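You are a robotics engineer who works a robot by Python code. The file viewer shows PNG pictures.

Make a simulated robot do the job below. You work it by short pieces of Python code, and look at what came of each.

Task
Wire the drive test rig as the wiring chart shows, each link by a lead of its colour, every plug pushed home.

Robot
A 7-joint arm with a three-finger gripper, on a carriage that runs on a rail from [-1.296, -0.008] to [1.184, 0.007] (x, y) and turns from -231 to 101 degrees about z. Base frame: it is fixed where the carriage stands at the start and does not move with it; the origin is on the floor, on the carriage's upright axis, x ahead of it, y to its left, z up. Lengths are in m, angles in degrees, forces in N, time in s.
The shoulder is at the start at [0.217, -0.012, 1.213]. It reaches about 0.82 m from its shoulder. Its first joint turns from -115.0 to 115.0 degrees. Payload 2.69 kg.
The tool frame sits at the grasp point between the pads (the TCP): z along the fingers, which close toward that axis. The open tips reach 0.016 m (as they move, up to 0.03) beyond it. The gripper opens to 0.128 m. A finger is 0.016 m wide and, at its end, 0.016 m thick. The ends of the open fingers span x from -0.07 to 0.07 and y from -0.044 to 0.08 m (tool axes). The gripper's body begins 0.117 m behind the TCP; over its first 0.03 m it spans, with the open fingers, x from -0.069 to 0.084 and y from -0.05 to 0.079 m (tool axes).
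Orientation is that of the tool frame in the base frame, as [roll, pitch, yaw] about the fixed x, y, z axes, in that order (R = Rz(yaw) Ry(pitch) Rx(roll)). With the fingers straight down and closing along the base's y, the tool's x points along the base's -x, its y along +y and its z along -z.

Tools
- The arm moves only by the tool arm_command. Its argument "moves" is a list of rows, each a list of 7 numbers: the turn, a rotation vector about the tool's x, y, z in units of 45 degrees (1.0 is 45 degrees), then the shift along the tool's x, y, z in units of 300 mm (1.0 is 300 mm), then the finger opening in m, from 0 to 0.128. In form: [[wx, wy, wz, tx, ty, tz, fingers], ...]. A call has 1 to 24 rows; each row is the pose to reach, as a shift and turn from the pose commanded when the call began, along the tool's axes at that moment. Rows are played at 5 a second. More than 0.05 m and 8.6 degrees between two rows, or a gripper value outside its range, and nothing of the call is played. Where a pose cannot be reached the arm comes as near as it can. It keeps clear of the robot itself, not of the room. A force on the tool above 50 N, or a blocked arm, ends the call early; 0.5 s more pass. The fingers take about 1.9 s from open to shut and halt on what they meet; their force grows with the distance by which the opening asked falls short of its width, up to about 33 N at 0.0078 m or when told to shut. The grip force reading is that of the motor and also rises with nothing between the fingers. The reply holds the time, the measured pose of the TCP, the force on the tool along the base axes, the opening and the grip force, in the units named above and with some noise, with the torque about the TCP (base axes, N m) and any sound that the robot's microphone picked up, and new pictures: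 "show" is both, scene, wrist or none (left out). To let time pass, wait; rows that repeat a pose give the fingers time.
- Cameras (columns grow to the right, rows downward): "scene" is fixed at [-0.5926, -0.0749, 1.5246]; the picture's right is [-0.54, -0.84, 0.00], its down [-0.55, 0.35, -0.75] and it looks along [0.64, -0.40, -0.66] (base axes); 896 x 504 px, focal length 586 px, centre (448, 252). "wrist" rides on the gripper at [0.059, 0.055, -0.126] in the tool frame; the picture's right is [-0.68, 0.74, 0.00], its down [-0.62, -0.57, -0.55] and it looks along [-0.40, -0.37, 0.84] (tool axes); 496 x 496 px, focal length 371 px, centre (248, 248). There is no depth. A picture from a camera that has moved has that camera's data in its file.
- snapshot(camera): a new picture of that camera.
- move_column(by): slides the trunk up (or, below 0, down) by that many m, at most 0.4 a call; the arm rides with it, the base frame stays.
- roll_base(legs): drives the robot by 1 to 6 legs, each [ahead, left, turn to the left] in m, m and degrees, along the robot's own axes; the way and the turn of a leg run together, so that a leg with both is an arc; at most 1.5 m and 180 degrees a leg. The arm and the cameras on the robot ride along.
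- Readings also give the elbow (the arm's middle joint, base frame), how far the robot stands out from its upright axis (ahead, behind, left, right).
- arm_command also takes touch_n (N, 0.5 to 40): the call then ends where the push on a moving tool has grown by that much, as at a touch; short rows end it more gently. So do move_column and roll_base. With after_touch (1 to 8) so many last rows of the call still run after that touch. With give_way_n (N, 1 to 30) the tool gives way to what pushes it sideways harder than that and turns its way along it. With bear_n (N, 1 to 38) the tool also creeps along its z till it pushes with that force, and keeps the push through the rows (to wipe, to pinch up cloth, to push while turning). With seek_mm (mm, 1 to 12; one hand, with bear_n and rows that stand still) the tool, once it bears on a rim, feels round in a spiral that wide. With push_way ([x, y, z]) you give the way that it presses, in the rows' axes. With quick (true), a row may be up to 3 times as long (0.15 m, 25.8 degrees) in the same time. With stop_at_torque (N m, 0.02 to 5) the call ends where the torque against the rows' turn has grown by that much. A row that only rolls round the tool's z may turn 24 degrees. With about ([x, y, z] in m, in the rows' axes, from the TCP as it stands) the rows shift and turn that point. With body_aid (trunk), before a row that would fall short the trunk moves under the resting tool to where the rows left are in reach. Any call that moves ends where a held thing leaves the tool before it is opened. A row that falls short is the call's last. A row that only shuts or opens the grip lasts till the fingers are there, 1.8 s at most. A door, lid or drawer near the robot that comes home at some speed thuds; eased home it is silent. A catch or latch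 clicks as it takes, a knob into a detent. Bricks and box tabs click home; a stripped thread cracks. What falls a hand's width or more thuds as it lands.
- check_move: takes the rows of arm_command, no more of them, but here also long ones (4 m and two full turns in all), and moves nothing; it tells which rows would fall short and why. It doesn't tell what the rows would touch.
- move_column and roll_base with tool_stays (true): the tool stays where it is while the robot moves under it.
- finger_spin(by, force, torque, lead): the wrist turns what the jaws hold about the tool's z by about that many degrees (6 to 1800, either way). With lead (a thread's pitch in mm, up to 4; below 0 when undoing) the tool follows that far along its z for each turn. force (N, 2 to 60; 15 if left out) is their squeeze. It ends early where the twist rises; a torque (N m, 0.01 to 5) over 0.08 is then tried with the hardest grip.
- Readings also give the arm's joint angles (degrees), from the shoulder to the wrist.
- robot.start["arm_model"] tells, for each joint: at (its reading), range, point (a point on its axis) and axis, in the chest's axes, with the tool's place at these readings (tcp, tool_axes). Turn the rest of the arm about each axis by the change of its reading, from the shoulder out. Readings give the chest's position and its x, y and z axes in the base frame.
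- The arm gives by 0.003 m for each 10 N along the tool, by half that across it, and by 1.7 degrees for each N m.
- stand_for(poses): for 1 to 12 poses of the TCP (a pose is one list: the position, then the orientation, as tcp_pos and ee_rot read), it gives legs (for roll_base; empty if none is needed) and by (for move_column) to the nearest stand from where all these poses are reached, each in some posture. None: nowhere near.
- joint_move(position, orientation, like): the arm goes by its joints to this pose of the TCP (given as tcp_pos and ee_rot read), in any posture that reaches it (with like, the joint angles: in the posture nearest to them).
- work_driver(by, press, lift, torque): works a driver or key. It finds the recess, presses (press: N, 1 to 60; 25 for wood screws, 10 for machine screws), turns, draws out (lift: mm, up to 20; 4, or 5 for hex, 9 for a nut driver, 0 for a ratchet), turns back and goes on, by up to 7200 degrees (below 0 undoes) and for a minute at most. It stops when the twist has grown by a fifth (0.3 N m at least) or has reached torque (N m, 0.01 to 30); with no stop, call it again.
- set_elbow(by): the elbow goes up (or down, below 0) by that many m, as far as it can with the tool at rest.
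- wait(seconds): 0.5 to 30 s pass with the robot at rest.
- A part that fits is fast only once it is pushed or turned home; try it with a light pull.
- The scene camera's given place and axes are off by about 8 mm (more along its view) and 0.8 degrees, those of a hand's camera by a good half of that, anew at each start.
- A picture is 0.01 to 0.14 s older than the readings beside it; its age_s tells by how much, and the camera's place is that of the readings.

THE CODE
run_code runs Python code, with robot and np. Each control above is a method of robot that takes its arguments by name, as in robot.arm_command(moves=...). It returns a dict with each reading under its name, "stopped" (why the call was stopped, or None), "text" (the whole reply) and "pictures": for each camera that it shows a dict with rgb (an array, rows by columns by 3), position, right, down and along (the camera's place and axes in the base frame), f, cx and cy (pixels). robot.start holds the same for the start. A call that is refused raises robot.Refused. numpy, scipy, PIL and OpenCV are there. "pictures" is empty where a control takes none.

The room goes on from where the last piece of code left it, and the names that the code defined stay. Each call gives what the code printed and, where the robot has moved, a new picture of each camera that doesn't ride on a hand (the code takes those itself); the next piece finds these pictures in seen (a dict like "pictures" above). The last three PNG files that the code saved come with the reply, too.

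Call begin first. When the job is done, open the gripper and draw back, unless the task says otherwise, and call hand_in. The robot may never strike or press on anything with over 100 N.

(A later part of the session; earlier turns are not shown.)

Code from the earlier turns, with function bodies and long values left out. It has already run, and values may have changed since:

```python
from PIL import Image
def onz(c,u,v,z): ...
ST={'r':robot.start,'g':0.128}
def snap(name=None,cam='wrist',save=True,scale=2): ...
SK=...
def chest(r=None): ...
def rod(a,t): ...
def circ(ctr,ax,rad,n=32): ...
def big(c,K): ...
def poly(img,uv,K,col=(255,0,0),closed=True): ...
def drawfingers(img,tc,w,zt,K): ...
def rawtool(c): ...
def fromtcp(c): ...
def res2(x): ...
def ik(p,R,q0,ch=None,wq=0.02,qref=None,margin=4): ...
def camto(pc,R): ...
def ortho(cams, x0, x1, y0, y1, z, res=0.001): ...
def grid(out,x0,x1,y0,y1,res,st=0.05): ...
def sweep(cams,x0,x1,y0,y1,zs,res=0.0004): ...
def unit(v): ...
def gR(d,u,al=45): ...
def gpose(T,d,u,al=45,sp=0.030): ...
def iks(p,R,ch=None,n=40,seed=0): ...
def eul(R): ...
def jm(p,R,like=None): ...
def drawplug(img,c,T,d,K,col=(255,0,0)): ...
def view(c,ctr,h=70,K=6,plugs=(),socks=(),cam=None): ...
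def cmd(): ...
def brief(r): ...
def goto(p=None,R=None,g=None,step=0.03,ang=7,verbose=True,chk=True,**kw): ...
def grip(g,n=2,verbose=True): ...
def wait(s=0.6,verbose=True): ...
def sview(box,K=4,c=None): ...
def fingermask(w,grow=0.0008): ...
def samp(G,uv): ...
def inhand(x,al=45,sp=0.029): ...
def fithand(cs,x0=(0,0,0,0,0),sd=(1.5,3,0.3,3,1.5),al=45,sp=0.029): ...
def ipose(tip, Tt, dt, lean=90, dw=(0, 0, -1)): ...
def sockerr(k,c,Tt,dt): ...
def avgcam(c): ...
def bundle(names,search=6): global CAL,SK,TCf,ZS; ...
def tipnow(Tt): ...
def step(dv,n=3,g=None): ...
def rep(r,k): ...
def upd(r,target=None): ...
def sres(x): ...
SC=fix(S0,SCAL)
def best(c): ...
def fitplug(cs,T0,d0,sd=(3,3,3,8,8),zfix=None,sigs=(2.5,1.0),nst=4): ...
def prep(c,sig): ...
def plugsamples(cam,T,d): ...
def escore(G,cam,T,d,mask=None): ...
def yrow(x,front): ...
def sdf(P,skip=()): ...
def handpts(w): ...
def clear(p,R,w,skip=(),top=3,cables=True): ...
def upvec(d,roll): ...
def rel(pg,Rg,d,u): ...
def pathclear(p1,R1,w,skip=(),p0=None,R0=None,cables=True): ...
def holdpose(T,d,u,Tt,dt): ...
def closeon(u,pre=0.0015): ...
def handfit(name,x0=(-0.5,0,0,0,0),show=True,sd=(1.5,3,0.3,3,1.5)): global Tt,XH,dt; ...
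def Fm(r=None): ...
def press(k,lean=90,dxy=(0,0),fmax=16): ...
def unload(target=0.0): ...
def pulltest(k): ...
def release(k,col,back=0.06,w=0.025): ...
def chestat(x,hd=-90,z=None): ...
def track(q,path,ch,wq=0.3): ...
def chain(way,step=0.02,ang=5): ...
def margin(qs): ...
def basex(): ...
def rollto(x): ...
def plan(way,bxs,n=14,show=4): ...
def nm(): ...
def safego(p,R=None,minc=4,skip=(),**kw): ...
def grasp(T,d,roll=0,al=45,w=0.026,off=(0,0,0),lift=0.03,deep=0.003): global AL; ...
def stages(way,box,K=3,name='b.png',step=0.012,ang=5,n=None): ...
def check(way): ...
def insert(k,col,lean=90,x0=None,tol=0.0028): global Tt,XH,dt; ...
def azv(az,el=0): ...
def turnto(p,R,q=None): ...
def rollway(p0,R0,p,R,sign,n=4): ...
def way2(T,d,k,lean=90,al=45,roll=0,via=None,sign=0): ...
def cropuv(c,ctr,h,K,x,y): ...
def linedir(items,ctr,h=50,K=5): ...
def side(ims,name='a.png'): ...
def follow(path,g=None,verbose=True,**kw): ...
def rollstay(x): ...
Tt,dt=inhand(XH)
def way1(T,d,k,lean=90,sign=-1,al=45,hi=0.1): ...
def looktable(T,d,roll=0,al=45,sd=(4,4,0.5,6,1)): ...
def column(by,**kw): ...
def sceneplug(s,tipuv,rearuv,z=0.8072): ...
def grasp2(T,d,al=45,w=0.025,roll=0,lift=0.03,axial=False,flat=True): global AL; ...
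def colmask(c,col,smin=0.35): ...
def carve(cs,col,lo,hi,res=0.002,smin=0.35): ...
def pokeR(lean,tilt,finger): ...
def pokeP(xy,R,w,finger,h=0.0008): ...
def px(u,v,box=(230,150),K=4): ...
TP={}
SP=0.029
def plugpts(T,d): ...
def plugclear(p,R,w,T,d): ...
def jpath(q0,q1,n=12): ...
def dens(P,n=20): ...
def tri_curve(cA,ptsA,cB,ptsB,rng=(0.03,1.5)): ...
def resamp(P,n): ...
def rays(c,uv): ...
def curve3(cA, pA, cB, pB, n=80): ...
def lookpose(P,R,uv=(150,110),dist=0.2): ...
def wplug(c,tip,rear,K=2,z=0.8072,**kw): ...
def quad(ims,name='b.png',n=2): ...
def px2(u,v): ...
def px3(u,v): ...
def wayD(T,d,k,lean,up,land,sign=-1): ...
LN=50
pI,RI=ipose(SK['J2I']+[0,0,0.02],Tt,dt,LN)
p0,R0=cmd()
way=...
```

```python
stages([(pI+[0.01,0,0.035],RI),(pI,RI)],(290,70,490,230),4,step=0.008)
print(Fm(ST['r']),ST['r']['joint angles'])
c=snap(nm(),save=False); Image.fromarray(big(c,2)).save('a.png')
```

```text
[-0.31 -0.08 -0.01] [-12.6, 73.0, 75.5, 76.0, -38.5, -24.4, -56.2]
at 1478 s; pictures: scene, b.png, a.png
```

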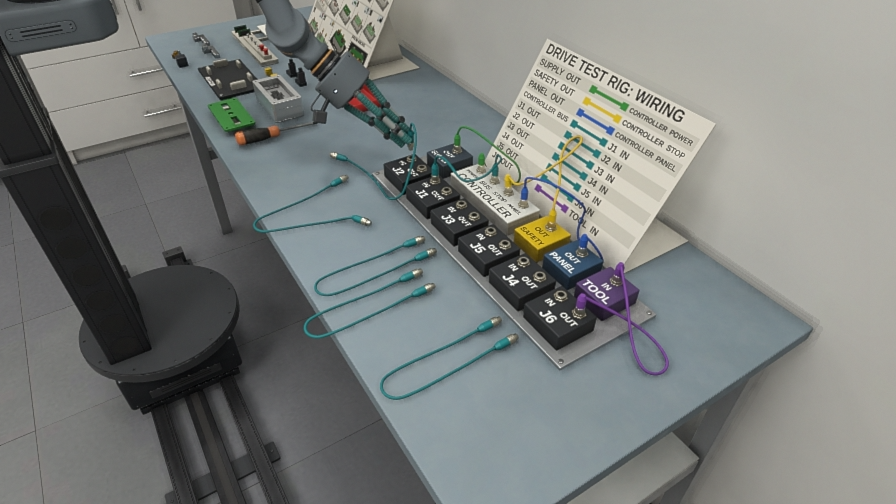

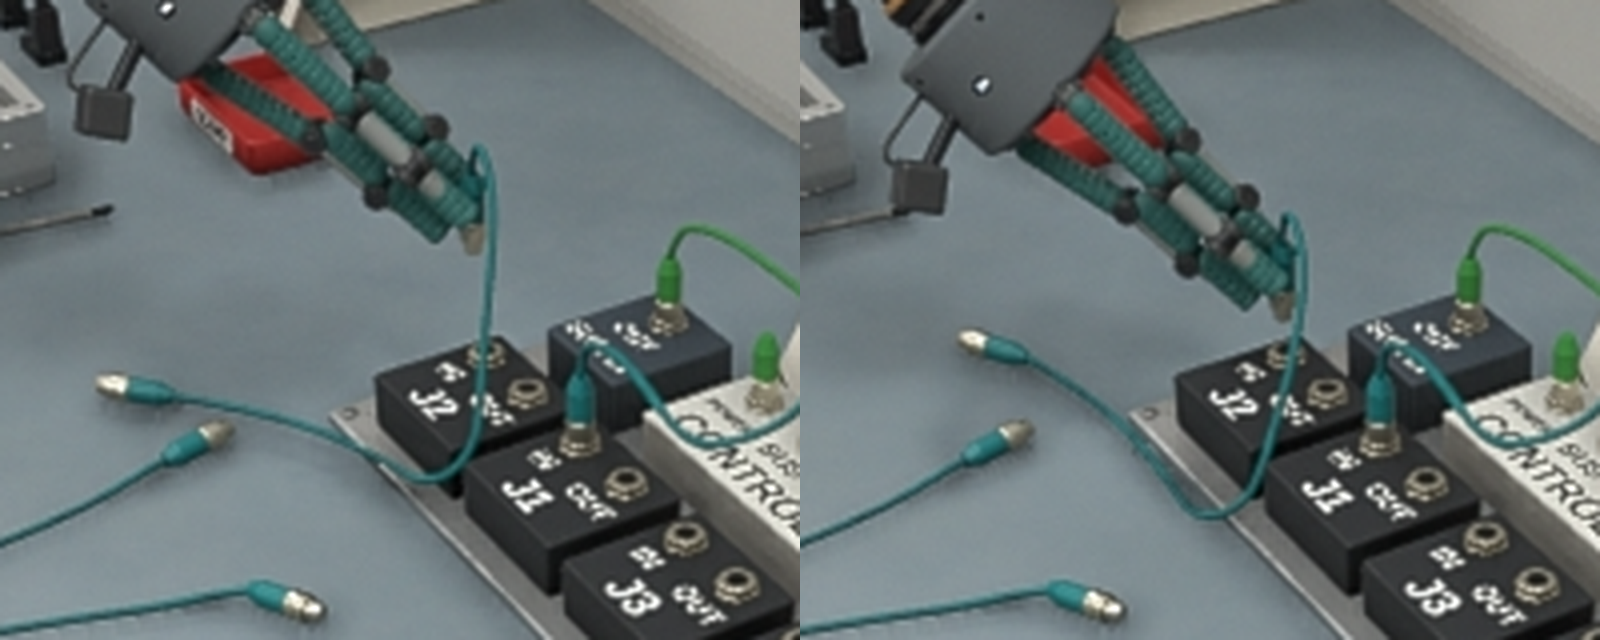

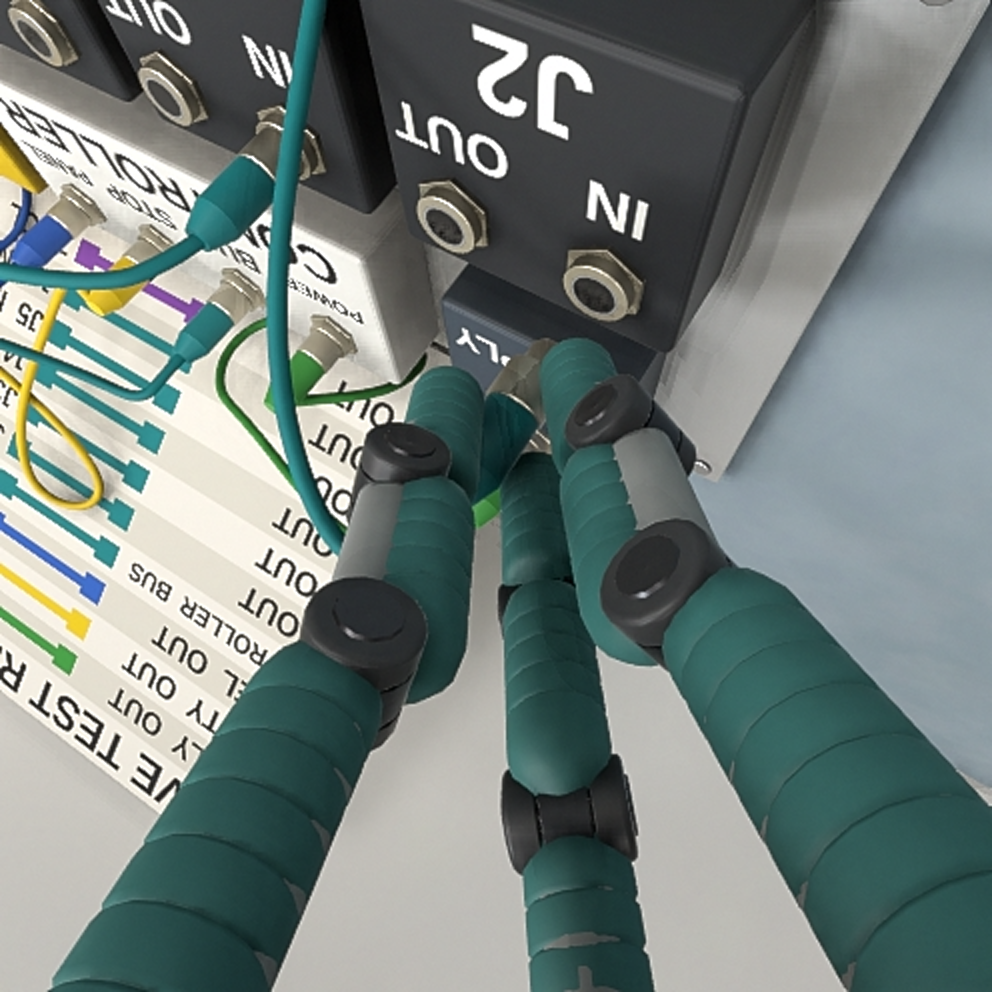

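```python
way=[ipose(SK['J2I']+[0,0,0.02],Tt,dt,ln) for ln in (78,105)]
print(check(way+[ipose(SK['J2I']+[0,0,-0.01],Tt,dt,105)]))
stages(way,(290,70,490,230),4,step=0.008,ang=3)
print(Fm(ST['r']),ST['r']['joint angles'])
c=snap(nm(),save=False); Image.fromarray(big(c,2)).save('a.png')
```

```text
every row is in reach
[-0.42  0.15 -0.63] [45.8, 17.7, 84.9, 49.9, -102.7, -63.0, -13.2]
at 1487 s; pictures: scene, b.png, a.png
```

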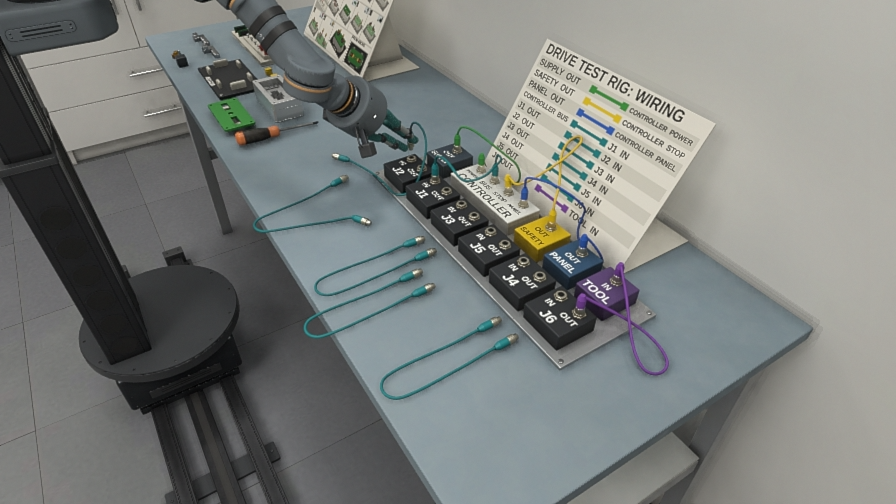

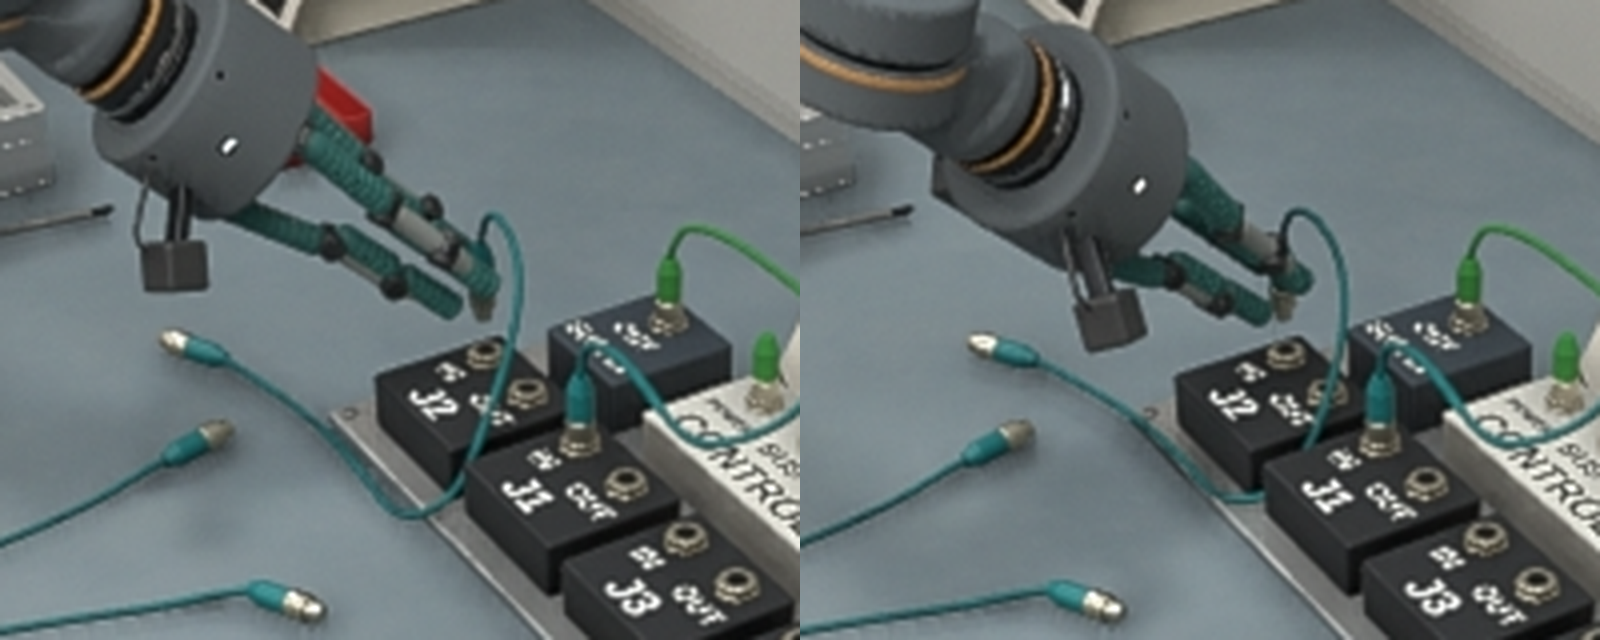

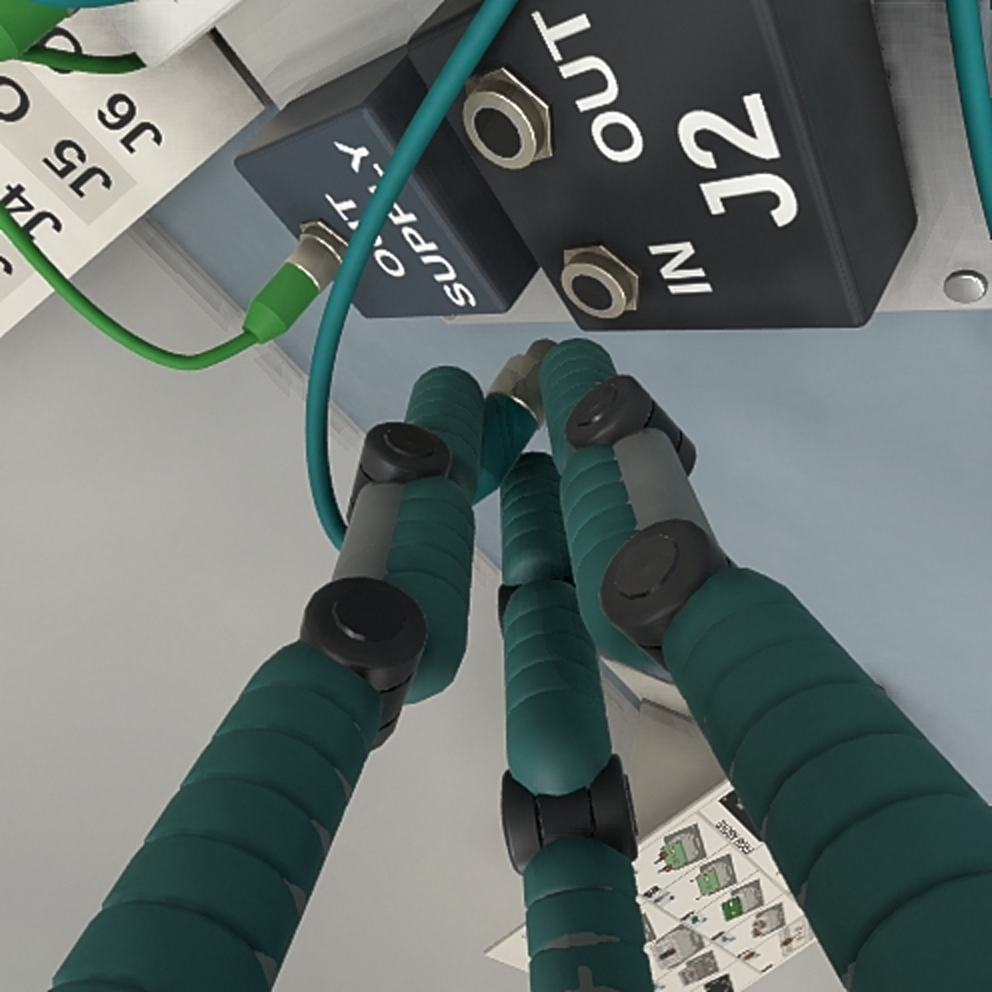

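```python
ok=insert('J2I','teal',lean=105); print(ok)
if ok: safego(cmd()[0]+[0,0.02,0.10],step=0.02)
s=snap(nm(),'scene',save=False)
sview((290,70,490,230),6,s).save('b.png')
```

```text
inhand [-1.53 -0.22 -0.02  1.02 -0.49] 112 w 0.017
sock (array([-0.0004, -0.    ,  0.    ]), array([0.0006, 0.    , 0.0197]), array([ 0.0072,  0.0125, -0.9999]))
J2I OK -0.0:0.0(0.4,-0.3) 0.4:1.4(0.3,-0.2) 2.2:2.9(0.1,-0.6) 2.4:5.3(0.7,-0.1) 2.5:6.2(0.9,-0.2) 3.4:7.7(0.8,0.3) 3.8:9.1(1.0,0.7) 4.4:11.5(1.9,1.9) heard: snap 7.6:8.5(1.4,0.5) 7.9:9.8(1.4,0.7) 7.9:11.7(1.2,0.2) 8.0:15.5(2.4,0.4)
pull [-0.4  0.1 -2.7] rise mm -0.3 depth 8.3 [ 1.6 -0.2 -0.5]
True
at 1520 s; pictures: scene, a.png, b.png
```

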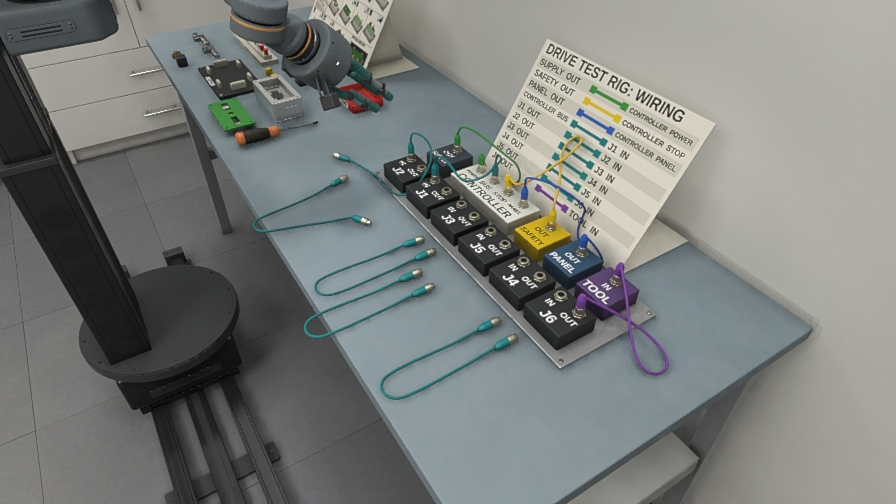

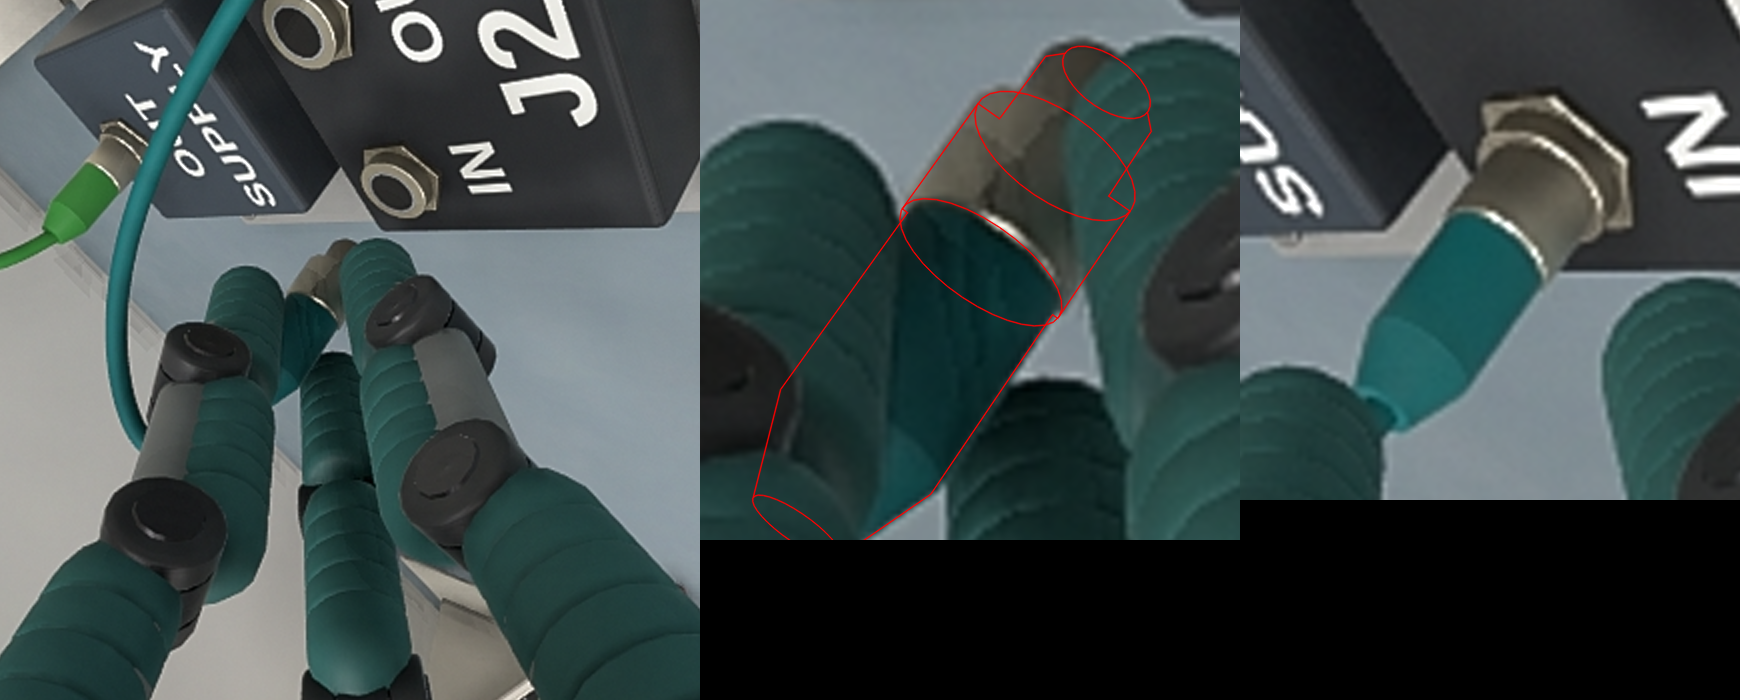

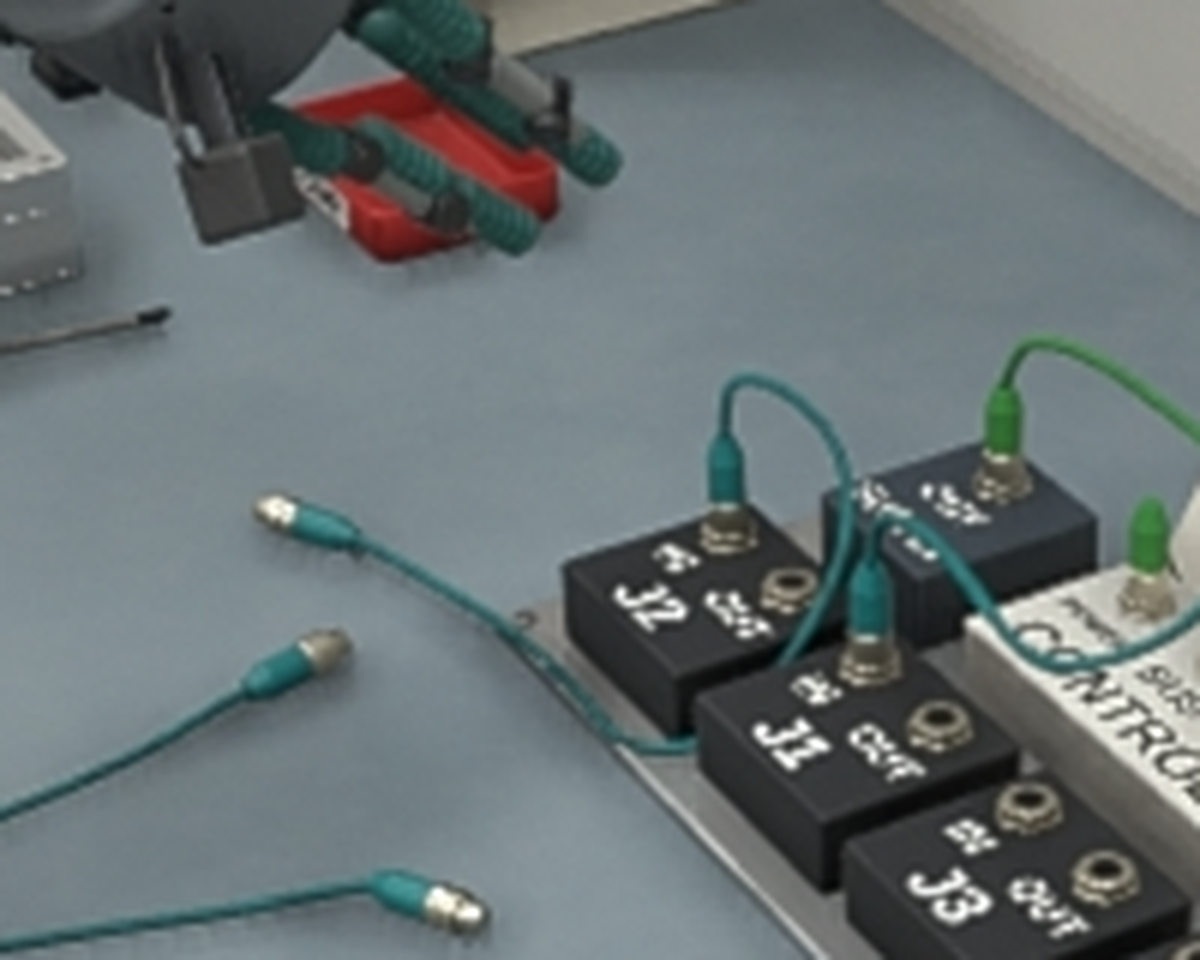

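```python
T,d=sceneplug(s,px(254,507,(290,70),6),px(360,541,(290,70),6)); T=T+[-0.003,0,0]
for al,sp in((45,0.029),(50,0.031)):
    pg,Rg=gpose(T,d,upvec(d,0),al,sp); print(al,clear(pg,Rg,0.025,(),4,False),plugclear(pg,Rg,0.036,*TP['T2b']))
def way3(T,d,k,lean,via,al=45,sign=0):
    pg,Rg=gpose(T,d,upvec(d,0),al,SP);T_,d_=inhand([-1,0,0,0,0],al,SP);pI,RI=ipose(SK[k],T_,d_,lean)
    return [(pg+[0,0,0.16],Rg),(pg,Rg),(pg+[0,0,0.1],Rg)]+rollway(pg+[0,0,0.1],Rg,np.array(via,float),RI,sign)+[(pI+[0,0.06,0.03],RI),(pI+[0,0,0.02],RI),(pI-[0,0,0.01],RI)]
W=way3(T,d,'J1O',100,(0.33,-0.49,0.98))
for p,R in W: print(p.round(3),np.round(eul(R)),clear(p,R,0.025,(),2,False))
bx,q=plan(W,[-0.05,0.05,0.15,0.25,0.6,0.7],show=8)
```

```text
len 0.04981520920993058
fit [ 0.5287 -0.4798  0.8072] [0.8941 0.4479 0.0018] az 26.6 el 0.1 [-2.1  0.3 -0.   2.6  0.1] 114
45 [(-1.1, 'table', 'Btip'), (18.2, 'skJ2I', 'body'), (37.5, 'J2', 'body'), (45.3, 'plate', 'Bkn')] (np.float64(28.5), 'Bkn')
50 [(-0.7, 'table', 'Btip'), (30.3, 'skJ2I', 'body'), (48.6, 'J2', 'body'), (50.9, 'plate', 'Bkn')] (np.float64(29.3), 'Bkn')
[ 0.489 -0.498  0.991] [135.   0. 117.] [(152.6, 'skJ2I', 'Ckn'), (158.9, 'table', 'Btip')]
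[ 0.489 -0.498  0.831] [135.   0. 117.] [(-1.1, 'table', 'Btip'), (18.2, 'skJ2I', 'body')]
[ 0.489 -0.498  0.931] [135.   0. 117.] [(98.9, 'table', 'Btip'), (100.8, 'skJ2I', 'body')]
[ 0.45  -0.496  0.943] [152.  22. 129.] [(94.6, 'J2', 'Btip'), (105.1, 'table', 'Btip')]
[ 0.41  -0.494  0.955] [180.  31. 153.] [(82.9, 'J2', 'Btip'), (91.1, 'skJ2I', 'Btip')]
[ 0.37  -0.492  0.968] [-152.   22.  177.] [(88.9, 'skJ2I', 'Btip'), (98.8, 'J2', 'Btip')]
[ 0.33 -0.49  0.98] [-135.    0. -170.] [(106.7, 'J2', 'Atip'), (109.0, 'skJ2I', 'Ctip')]
[ 0.218 -0.508  0.919] [-135.    0. -170.] [(44.1, 'J1', 'Atip'), (50.9, 'J3', 'Atip')]
[ 0.218 -0.568  0.909] [-135.    0. -170.] [(16.3, 'skJ1I', 'Ctip'), (26.2, 'skJ1O', 'Atip')]
[ 0.218 -0.568  0.879] [-135.    0. -170.] [(-2.7, 'J1', 'Atip'), (5.7, 'skJ1O', 'Atip')]
plan 27 0.6 [  19.   13.   64.   78. -129.  -96.  138.] [90. 47. 62. 32. 30. 70. 35.] 9
plan 26 0.6 [  15.   18.   64.   76. -129.  -97.  138.] [91. 38. 62. 39. 29. 68. 35.] 8
plan 24 -0.05 [-34.  -0.  71.  60.  38.  68. -46.] [78. 66. 49. 17. 81. 92. 86.] 13
plan 16 -0.05 [-33.  -1.  71.  60.  38.  68. -46.] [78. 66. 49. 13. 85. 92. 90.] 13
plan 14 0.05 [  3. -39.  66.  72.  44.  62. -51.] [ 57.  22.  62.  30.  74. 103.  74.] 6
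plan 10 0.25 [ -11.    7.   54.  104. -110.  -66.  133.] [28. 21. 62.  8. 55. 99. 41.] 11
plan 6 0.15 [ -20.    4.   56.   97. -104.  -65.  140.] [22. 32. 62.  6. 60. 95. 34.] 12
plan 5 -0.05 [  2. -46.  92.  10.  23.  81. -19.] [80. 37. 49.  8. 63. 84. 66.] 14
at 1520 s; pictures: none, as the robot has not moved
```

```python
AL=50;SP=0.031
W=way3(T,d,'J1O',100,(0.33,-0.49,0.98),al=50)
print(clear(*ipose(SK['J1O']-[0,0,0.008],*inhand([-1,0,0,0,0],50,SP),100),0.0165,(),3,False))
bx,q=plan(W,[0.55,0.6,0.65,0.7],show=4)
grip(0.06,1,False)
safego(np.array([cmd()[0][0],-0.47,1.10]),step=0.02)
rollto(bx)
hv=W[0][0]+[0,0,0.12]
q1=track(q,[(hv,W[0][1])]*3,chest())[-1]; print(q1.round(),ST['r']['joint angles'])
for o in jpath(ST['r']['joint angles'],q1,7): print(*o)
```

```text
[(3.1, 'J1', 'Atip'), (6.1, 'skJ1O', 'Af'), (15.3, 'skJ1I', 'Ctip')]
plan 26 0.55 [  12.   15.   56.   92. -133.  -81.  133.] [89. 35. 66. 26. 29. 85. 41.] 10
plan 25 0.6 [  16.   15.   59.   84. -134.  -88.  135.] [94. 44. 67. 32. 27. 78. 39.] 9
plan 24 0.65 [  21.   14.   63.   74. -133.  -96.  138.] [88. 53. 64. 40. 26. 70. 35.] 9
plan 24 0.55 [   7.   22.   56.   90. -134.  -83.  133.] [80. 27. 67. 32. 28. 84. 41.] 9
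base [0.5474, 0.001, -90.3] [0.0446, -0.4716, 1.0985] None
[  13.   14.   40.   90. -126. -101.  149.] [45.8, 29.7, 51.7, 74.5, -105.9, -78.5, -6.6]
[ 0.05 -0.47  1.1 ] [ 0.2  -0.23  1.4 ] [-0.01 -0.28  1.29] (217.2, 'J5', 'Atip')
[ 0.13 -0.52  1.1 ] [ 0.22 -0.27  1.41] [ 0.03 -0.35  1.3 ] (210.2, 'J3', 'Atip')
[ 0.21 -0.54  1.1 ] [ 0.25 -0.31  1.42] [ 0.08 -0.41  1.31] (189.0, 'skJ1I', 'Atip')
[ 0.3  -0.55  1.1 ] [ 0.29 -0.34  1.43] [ 0.13 -0.47  1.31] (168.7, 'skJ1I', 'Btip')
[ 0.37 -0.54  1.1 ] [ 0.33 -0.37  1.44] [ 0.19 -0.51  1.32] (171.4, 'skJ2I', 'Btip')
[ 0.44 -0.52  1.11] [ 0.37 -0.39  1.44] [ 0.26 -0.55  1.32] (196.0, 'skJ2I', 'Btip')
[ 0.49 -0.5   1.11] [ 0.42 -0.4   1.45] [ 0.33 -0.58  1.33] (237.3, 'skJ2I', 'Ctip')
at 1524 s; pictures: scene
```

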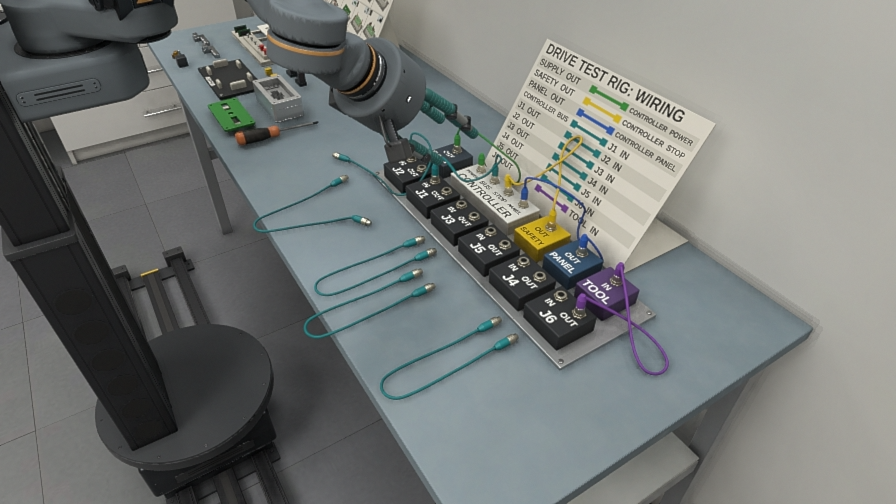

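```python
jm(hv,W[0][1],q1)
t=check(W); print(t)
safego(*W[0],step=0.025)
T,d=looktable(T,d,al=50,sd=(3,3,0.3,5,0.7))
c=snap(nm(),save=False); Image.fromarray(big(c,2)).save('b.png')
```

```text
t 1527.7 p [0.4888, -0.4983, 1.112] rot [139.8, -0.1, 116.5] F [-0.5, 0.2, 0.5] T [-0.01, -0.01, 0.0] w 0.0594 gf 0.0
[14.9, 10.6, 40.1, 90.4, -125.4, -101.1, 149.3]
every row is in reach
fit [ 0.5263 -0.4757  0.8072] [0.8654 0.501  0.0014] az 30.1 el 0.1 [ 2.4 -2.2 -0.  -3.5 -0. ] 148
fit [ 0.5261 -0.4753  0.8071] [0.861  0.5086 0.0011] az 30.6 el 0.1 [ 0.  -0.3 -0.1 -0.5 -0. ] 126
at 1534 s; pictures: scene, a.png, b.png
```

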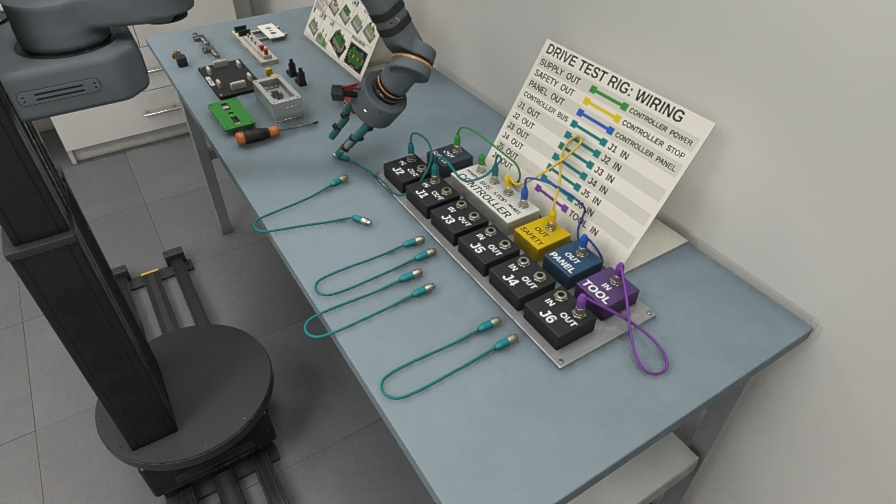

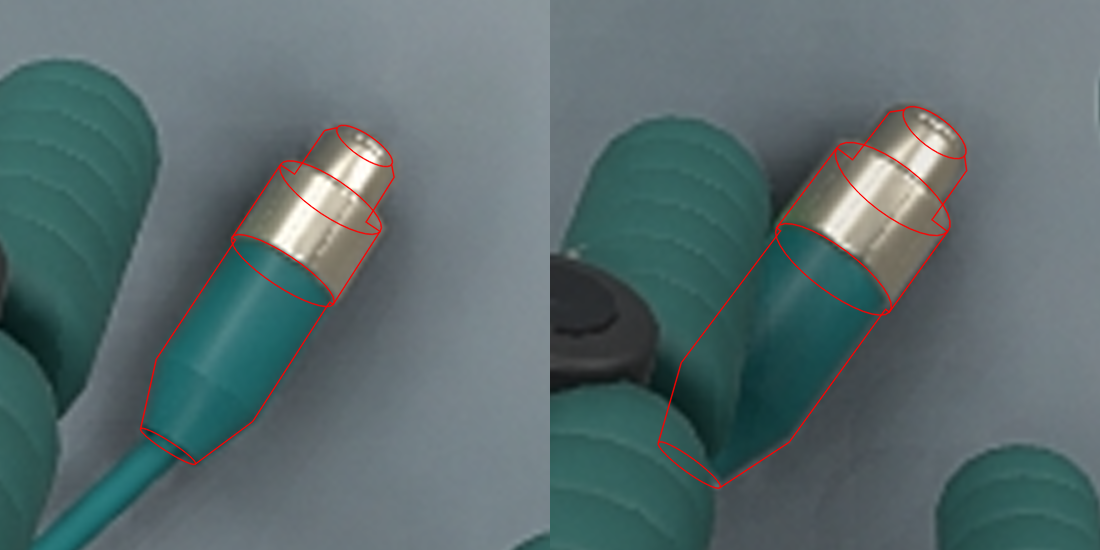

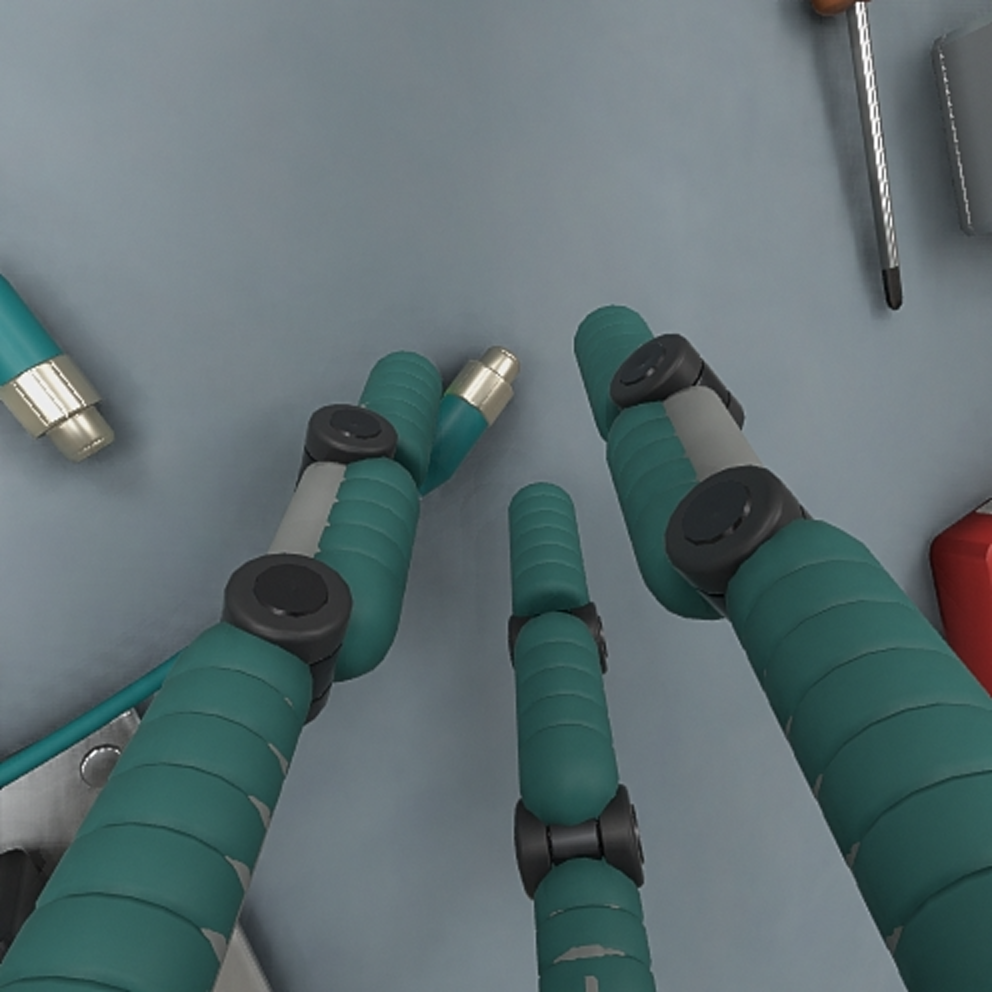

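```python
ok,T,d=grasp2(T,d,al=50); print(ok)
if ok:
    LN=100; pI,RI=ipose(SK['J1O']+[0,0,0.02],Tt,dt,LN)
    p0,R0=cmd(); a=np.array([0.44,-0.49,0.97])
    stages([(a,R0)]+rollway(a,R0,np.array([0.33,-0.49,1.03]),RI,0,3),(300,40,540,240),3)
    print(Fm(ST['r']))
```

```text
fit [ 0.5254 -0.4754  0.8072] [0.8629 0.5055 0.0004] az 30.4 el 0.0 [-0.6 -0.3 -0.   0.2  0. ] 115
cage [ 6.3 -2.   0.4] moved 0.7 mm 0.2 deg
  touch: stopped in row 5: the force on the tool changed by as much a [0.4902, -0.4963, 0.8328]
t 1545.3 p [0.4896, -0.4958, 0.832] rot [140.1, 0.0, 120.4] F [-0.96, -0.99, 2.8] T [-0.05, -0.01, -0.01] w 0.0163 gf 26.5
rel [ 1.  -1.   0.2] [ 0.2 -1.3  0.9]
inhand [-1.09  1.79  0.08  0.95 -0.27] 100 w 0.0169
True
[ 0.05  0.17 -0.2 ]
at 1561 s; pictures: scene, a.png, b.png
```

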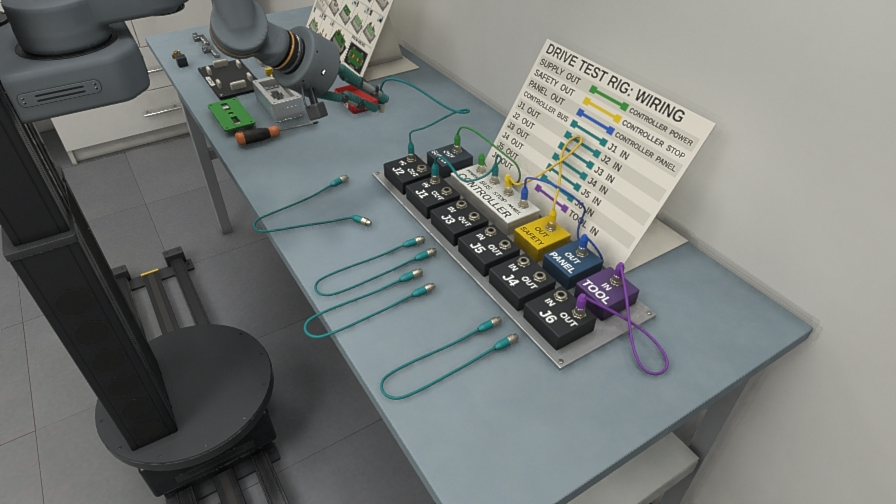

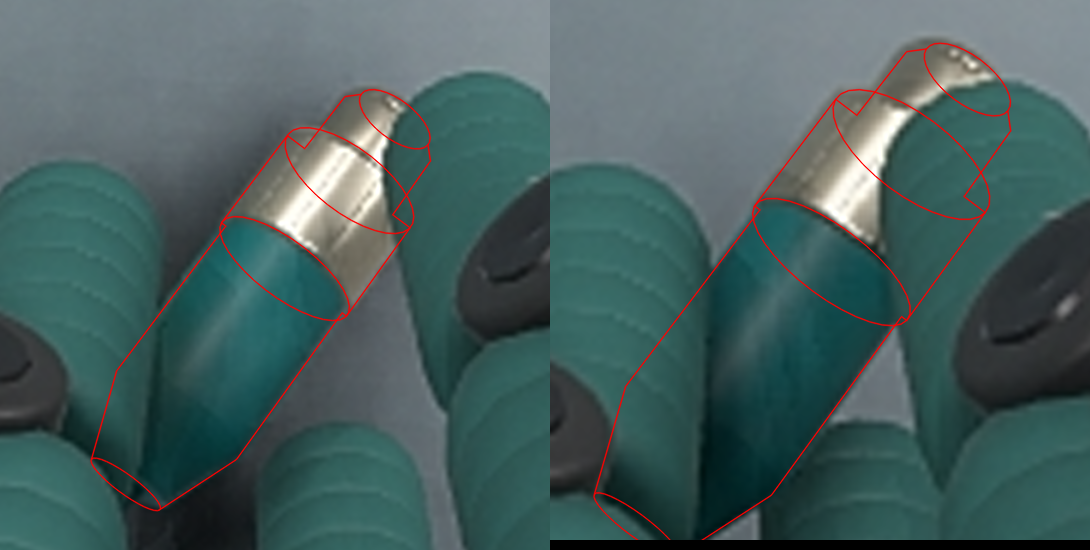

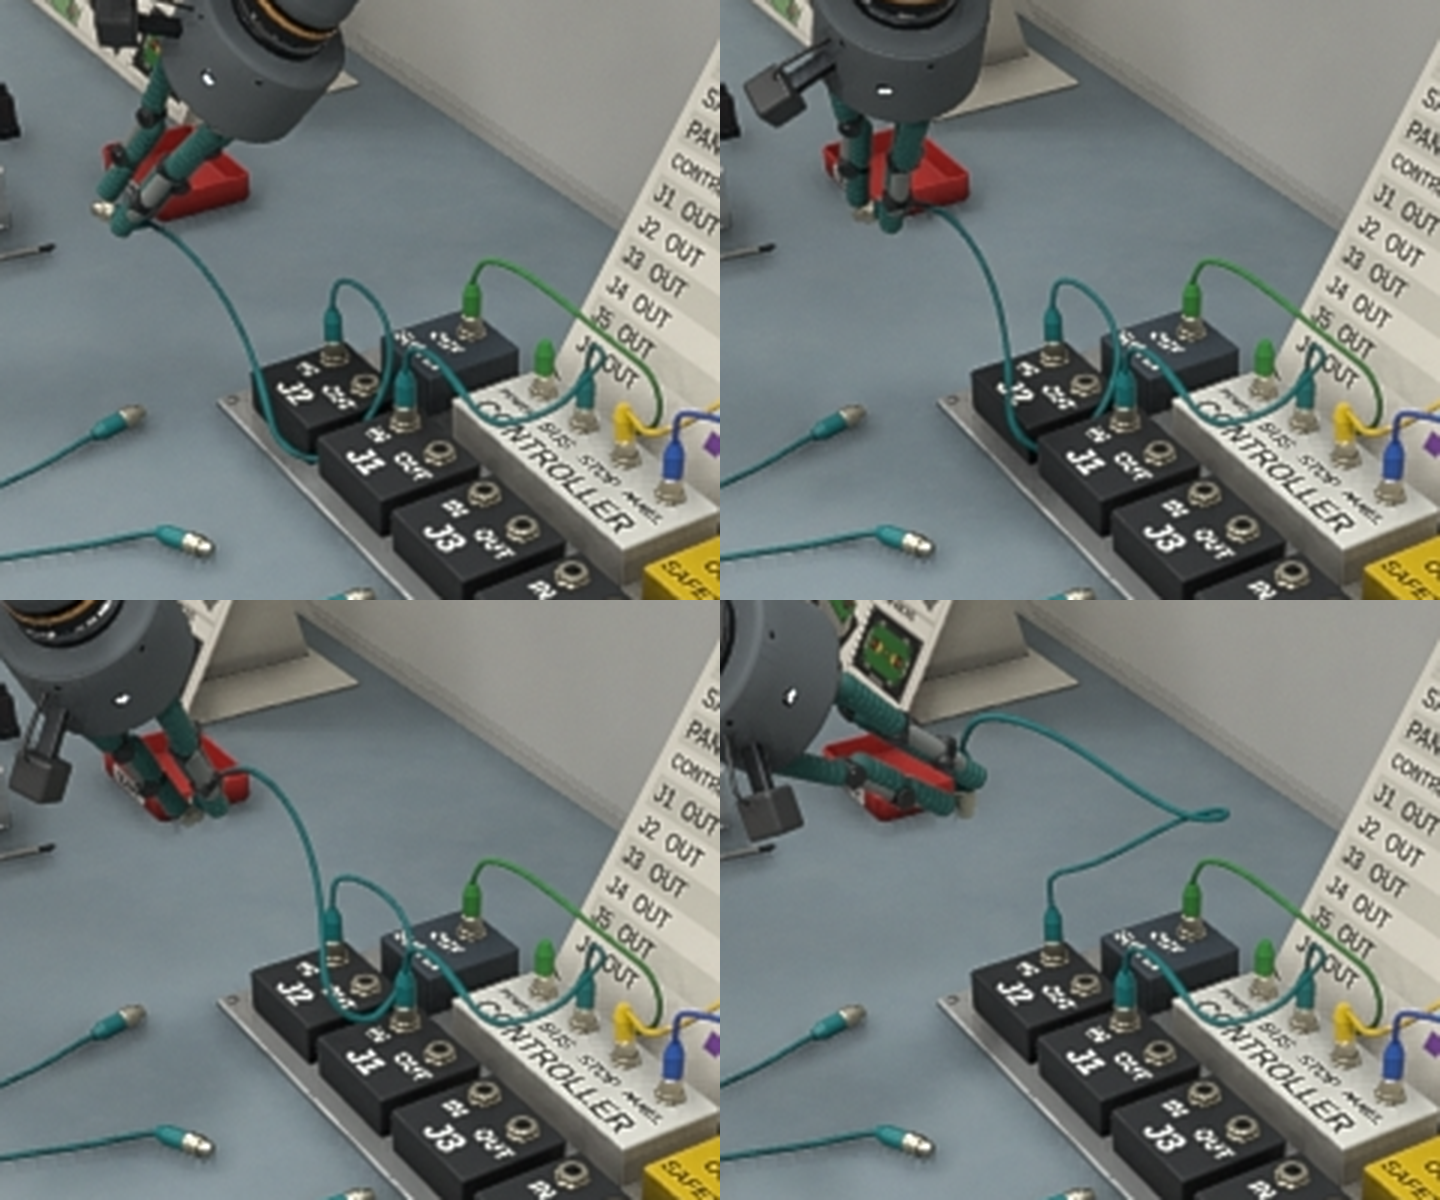

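```python
stages([(pI+[0.01,0.075,0.04],RI),(pI+[0,0.06,0.0],RI),(pI,RI)],(360,80,560,250),3,step=0.008)
print(Fm(ST['r']))
c=snap(nm(),save=False); Image.fromarray(big(c,2)).save('a.png')
```

```text
[ 0.18  0.27 -0.55]
at 1573 s; pictures: scene, b.png, a.png
```

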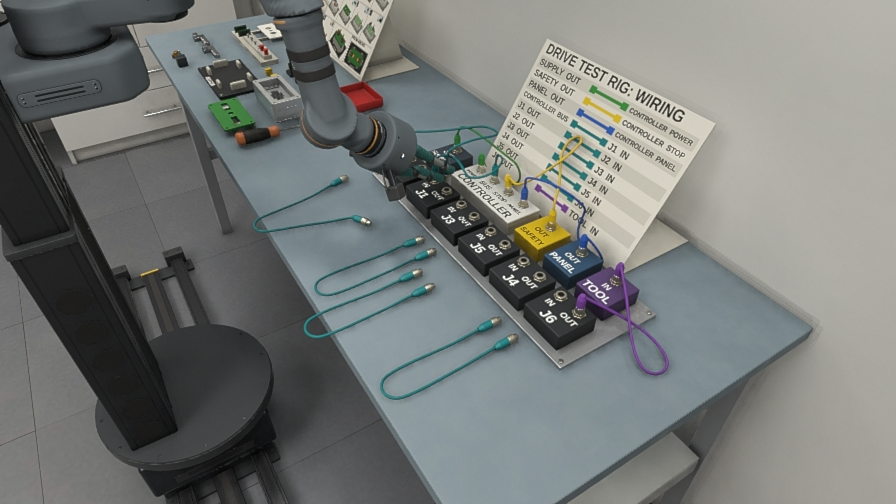

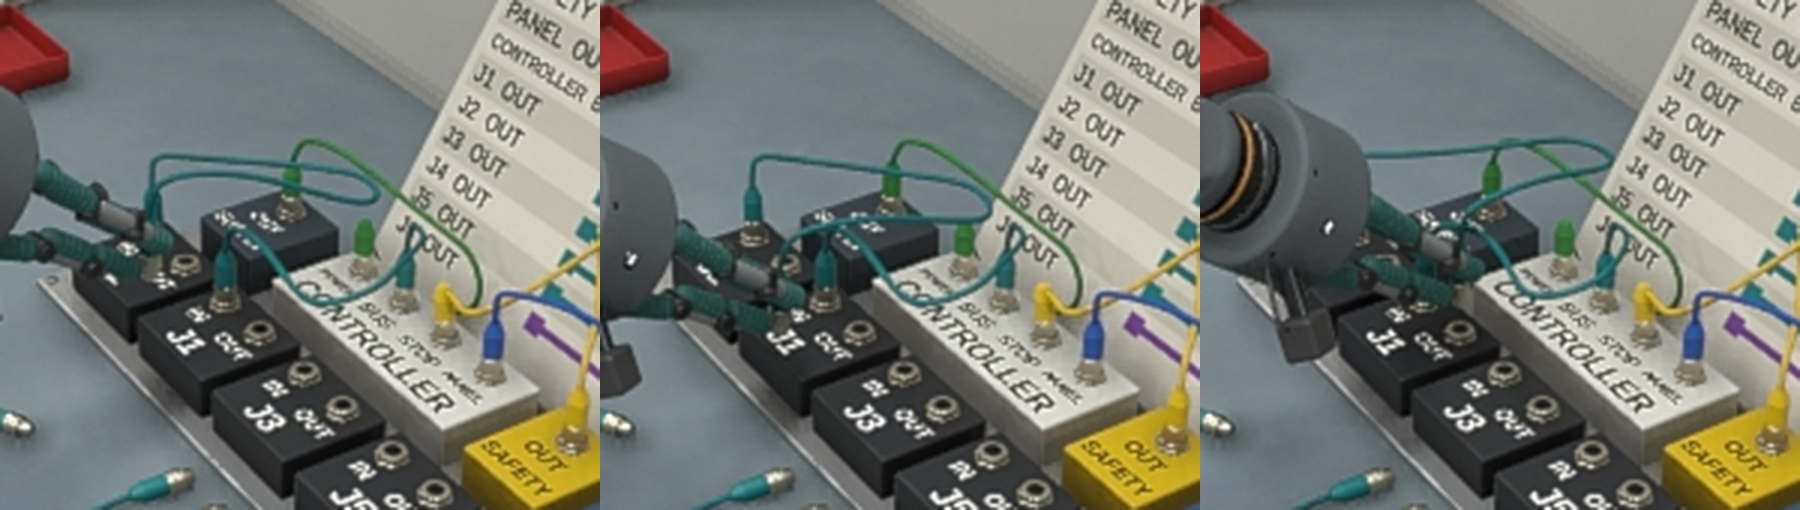

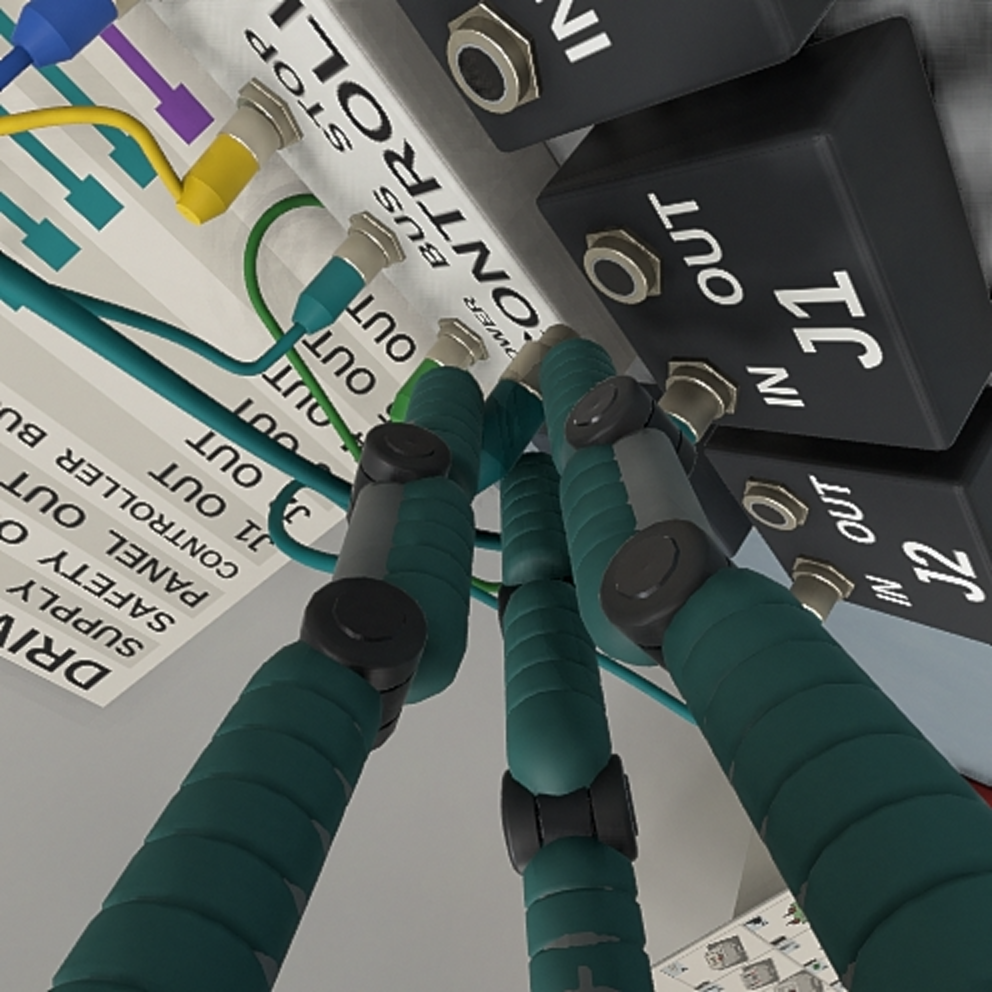

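```python
ok=insert('J1O','teal',lean=LN); print(ok)
if ok: safego(cmd()[0]+[0,0.03,0.02],step=0.01,touch_n=3); safego(cmd()[0]+[0,0.0,0.08],step=0.02)
s=snap(nm(),'scene',save=False)
sview((360,80,560,250),5,s).save('b.png')
```

```text
inhand [-1.12  1.6   0.05  2.2   0.46] 104 w 0.0164
sock (array([0.0003, 0.0002, 0.    ]), array([-0.0005,  0.0008,  0.0202]), array([-0.0212,  0.0227, -0.9995]))
J1O OK -0.2:0.0(0.1,0.2) 0.7:1.2(0.3,-0.0) 1.8:2.4(-0.3,-0.5) 2.9:4.0(0.0,-0.3) 1.7:6.3(0.1,-0.6) 4.3:7.7(0.2,-0.6) 4.2:9.8(0.7,-0.2) 4.6:10.9(1.2,0.2) heard: snap 7.6:8.7(0.4,-0.8) 8.3:9.9(0.3,-0.7) 8.5:14.2(0.7,-1.0)
pull [-0.3 -0.2 -2.2] rise mm 0.0 depth 8.4 [ 0.3  0.  -0.6]
True
at 1604 s; pictures: scene, a.png, b.png
```

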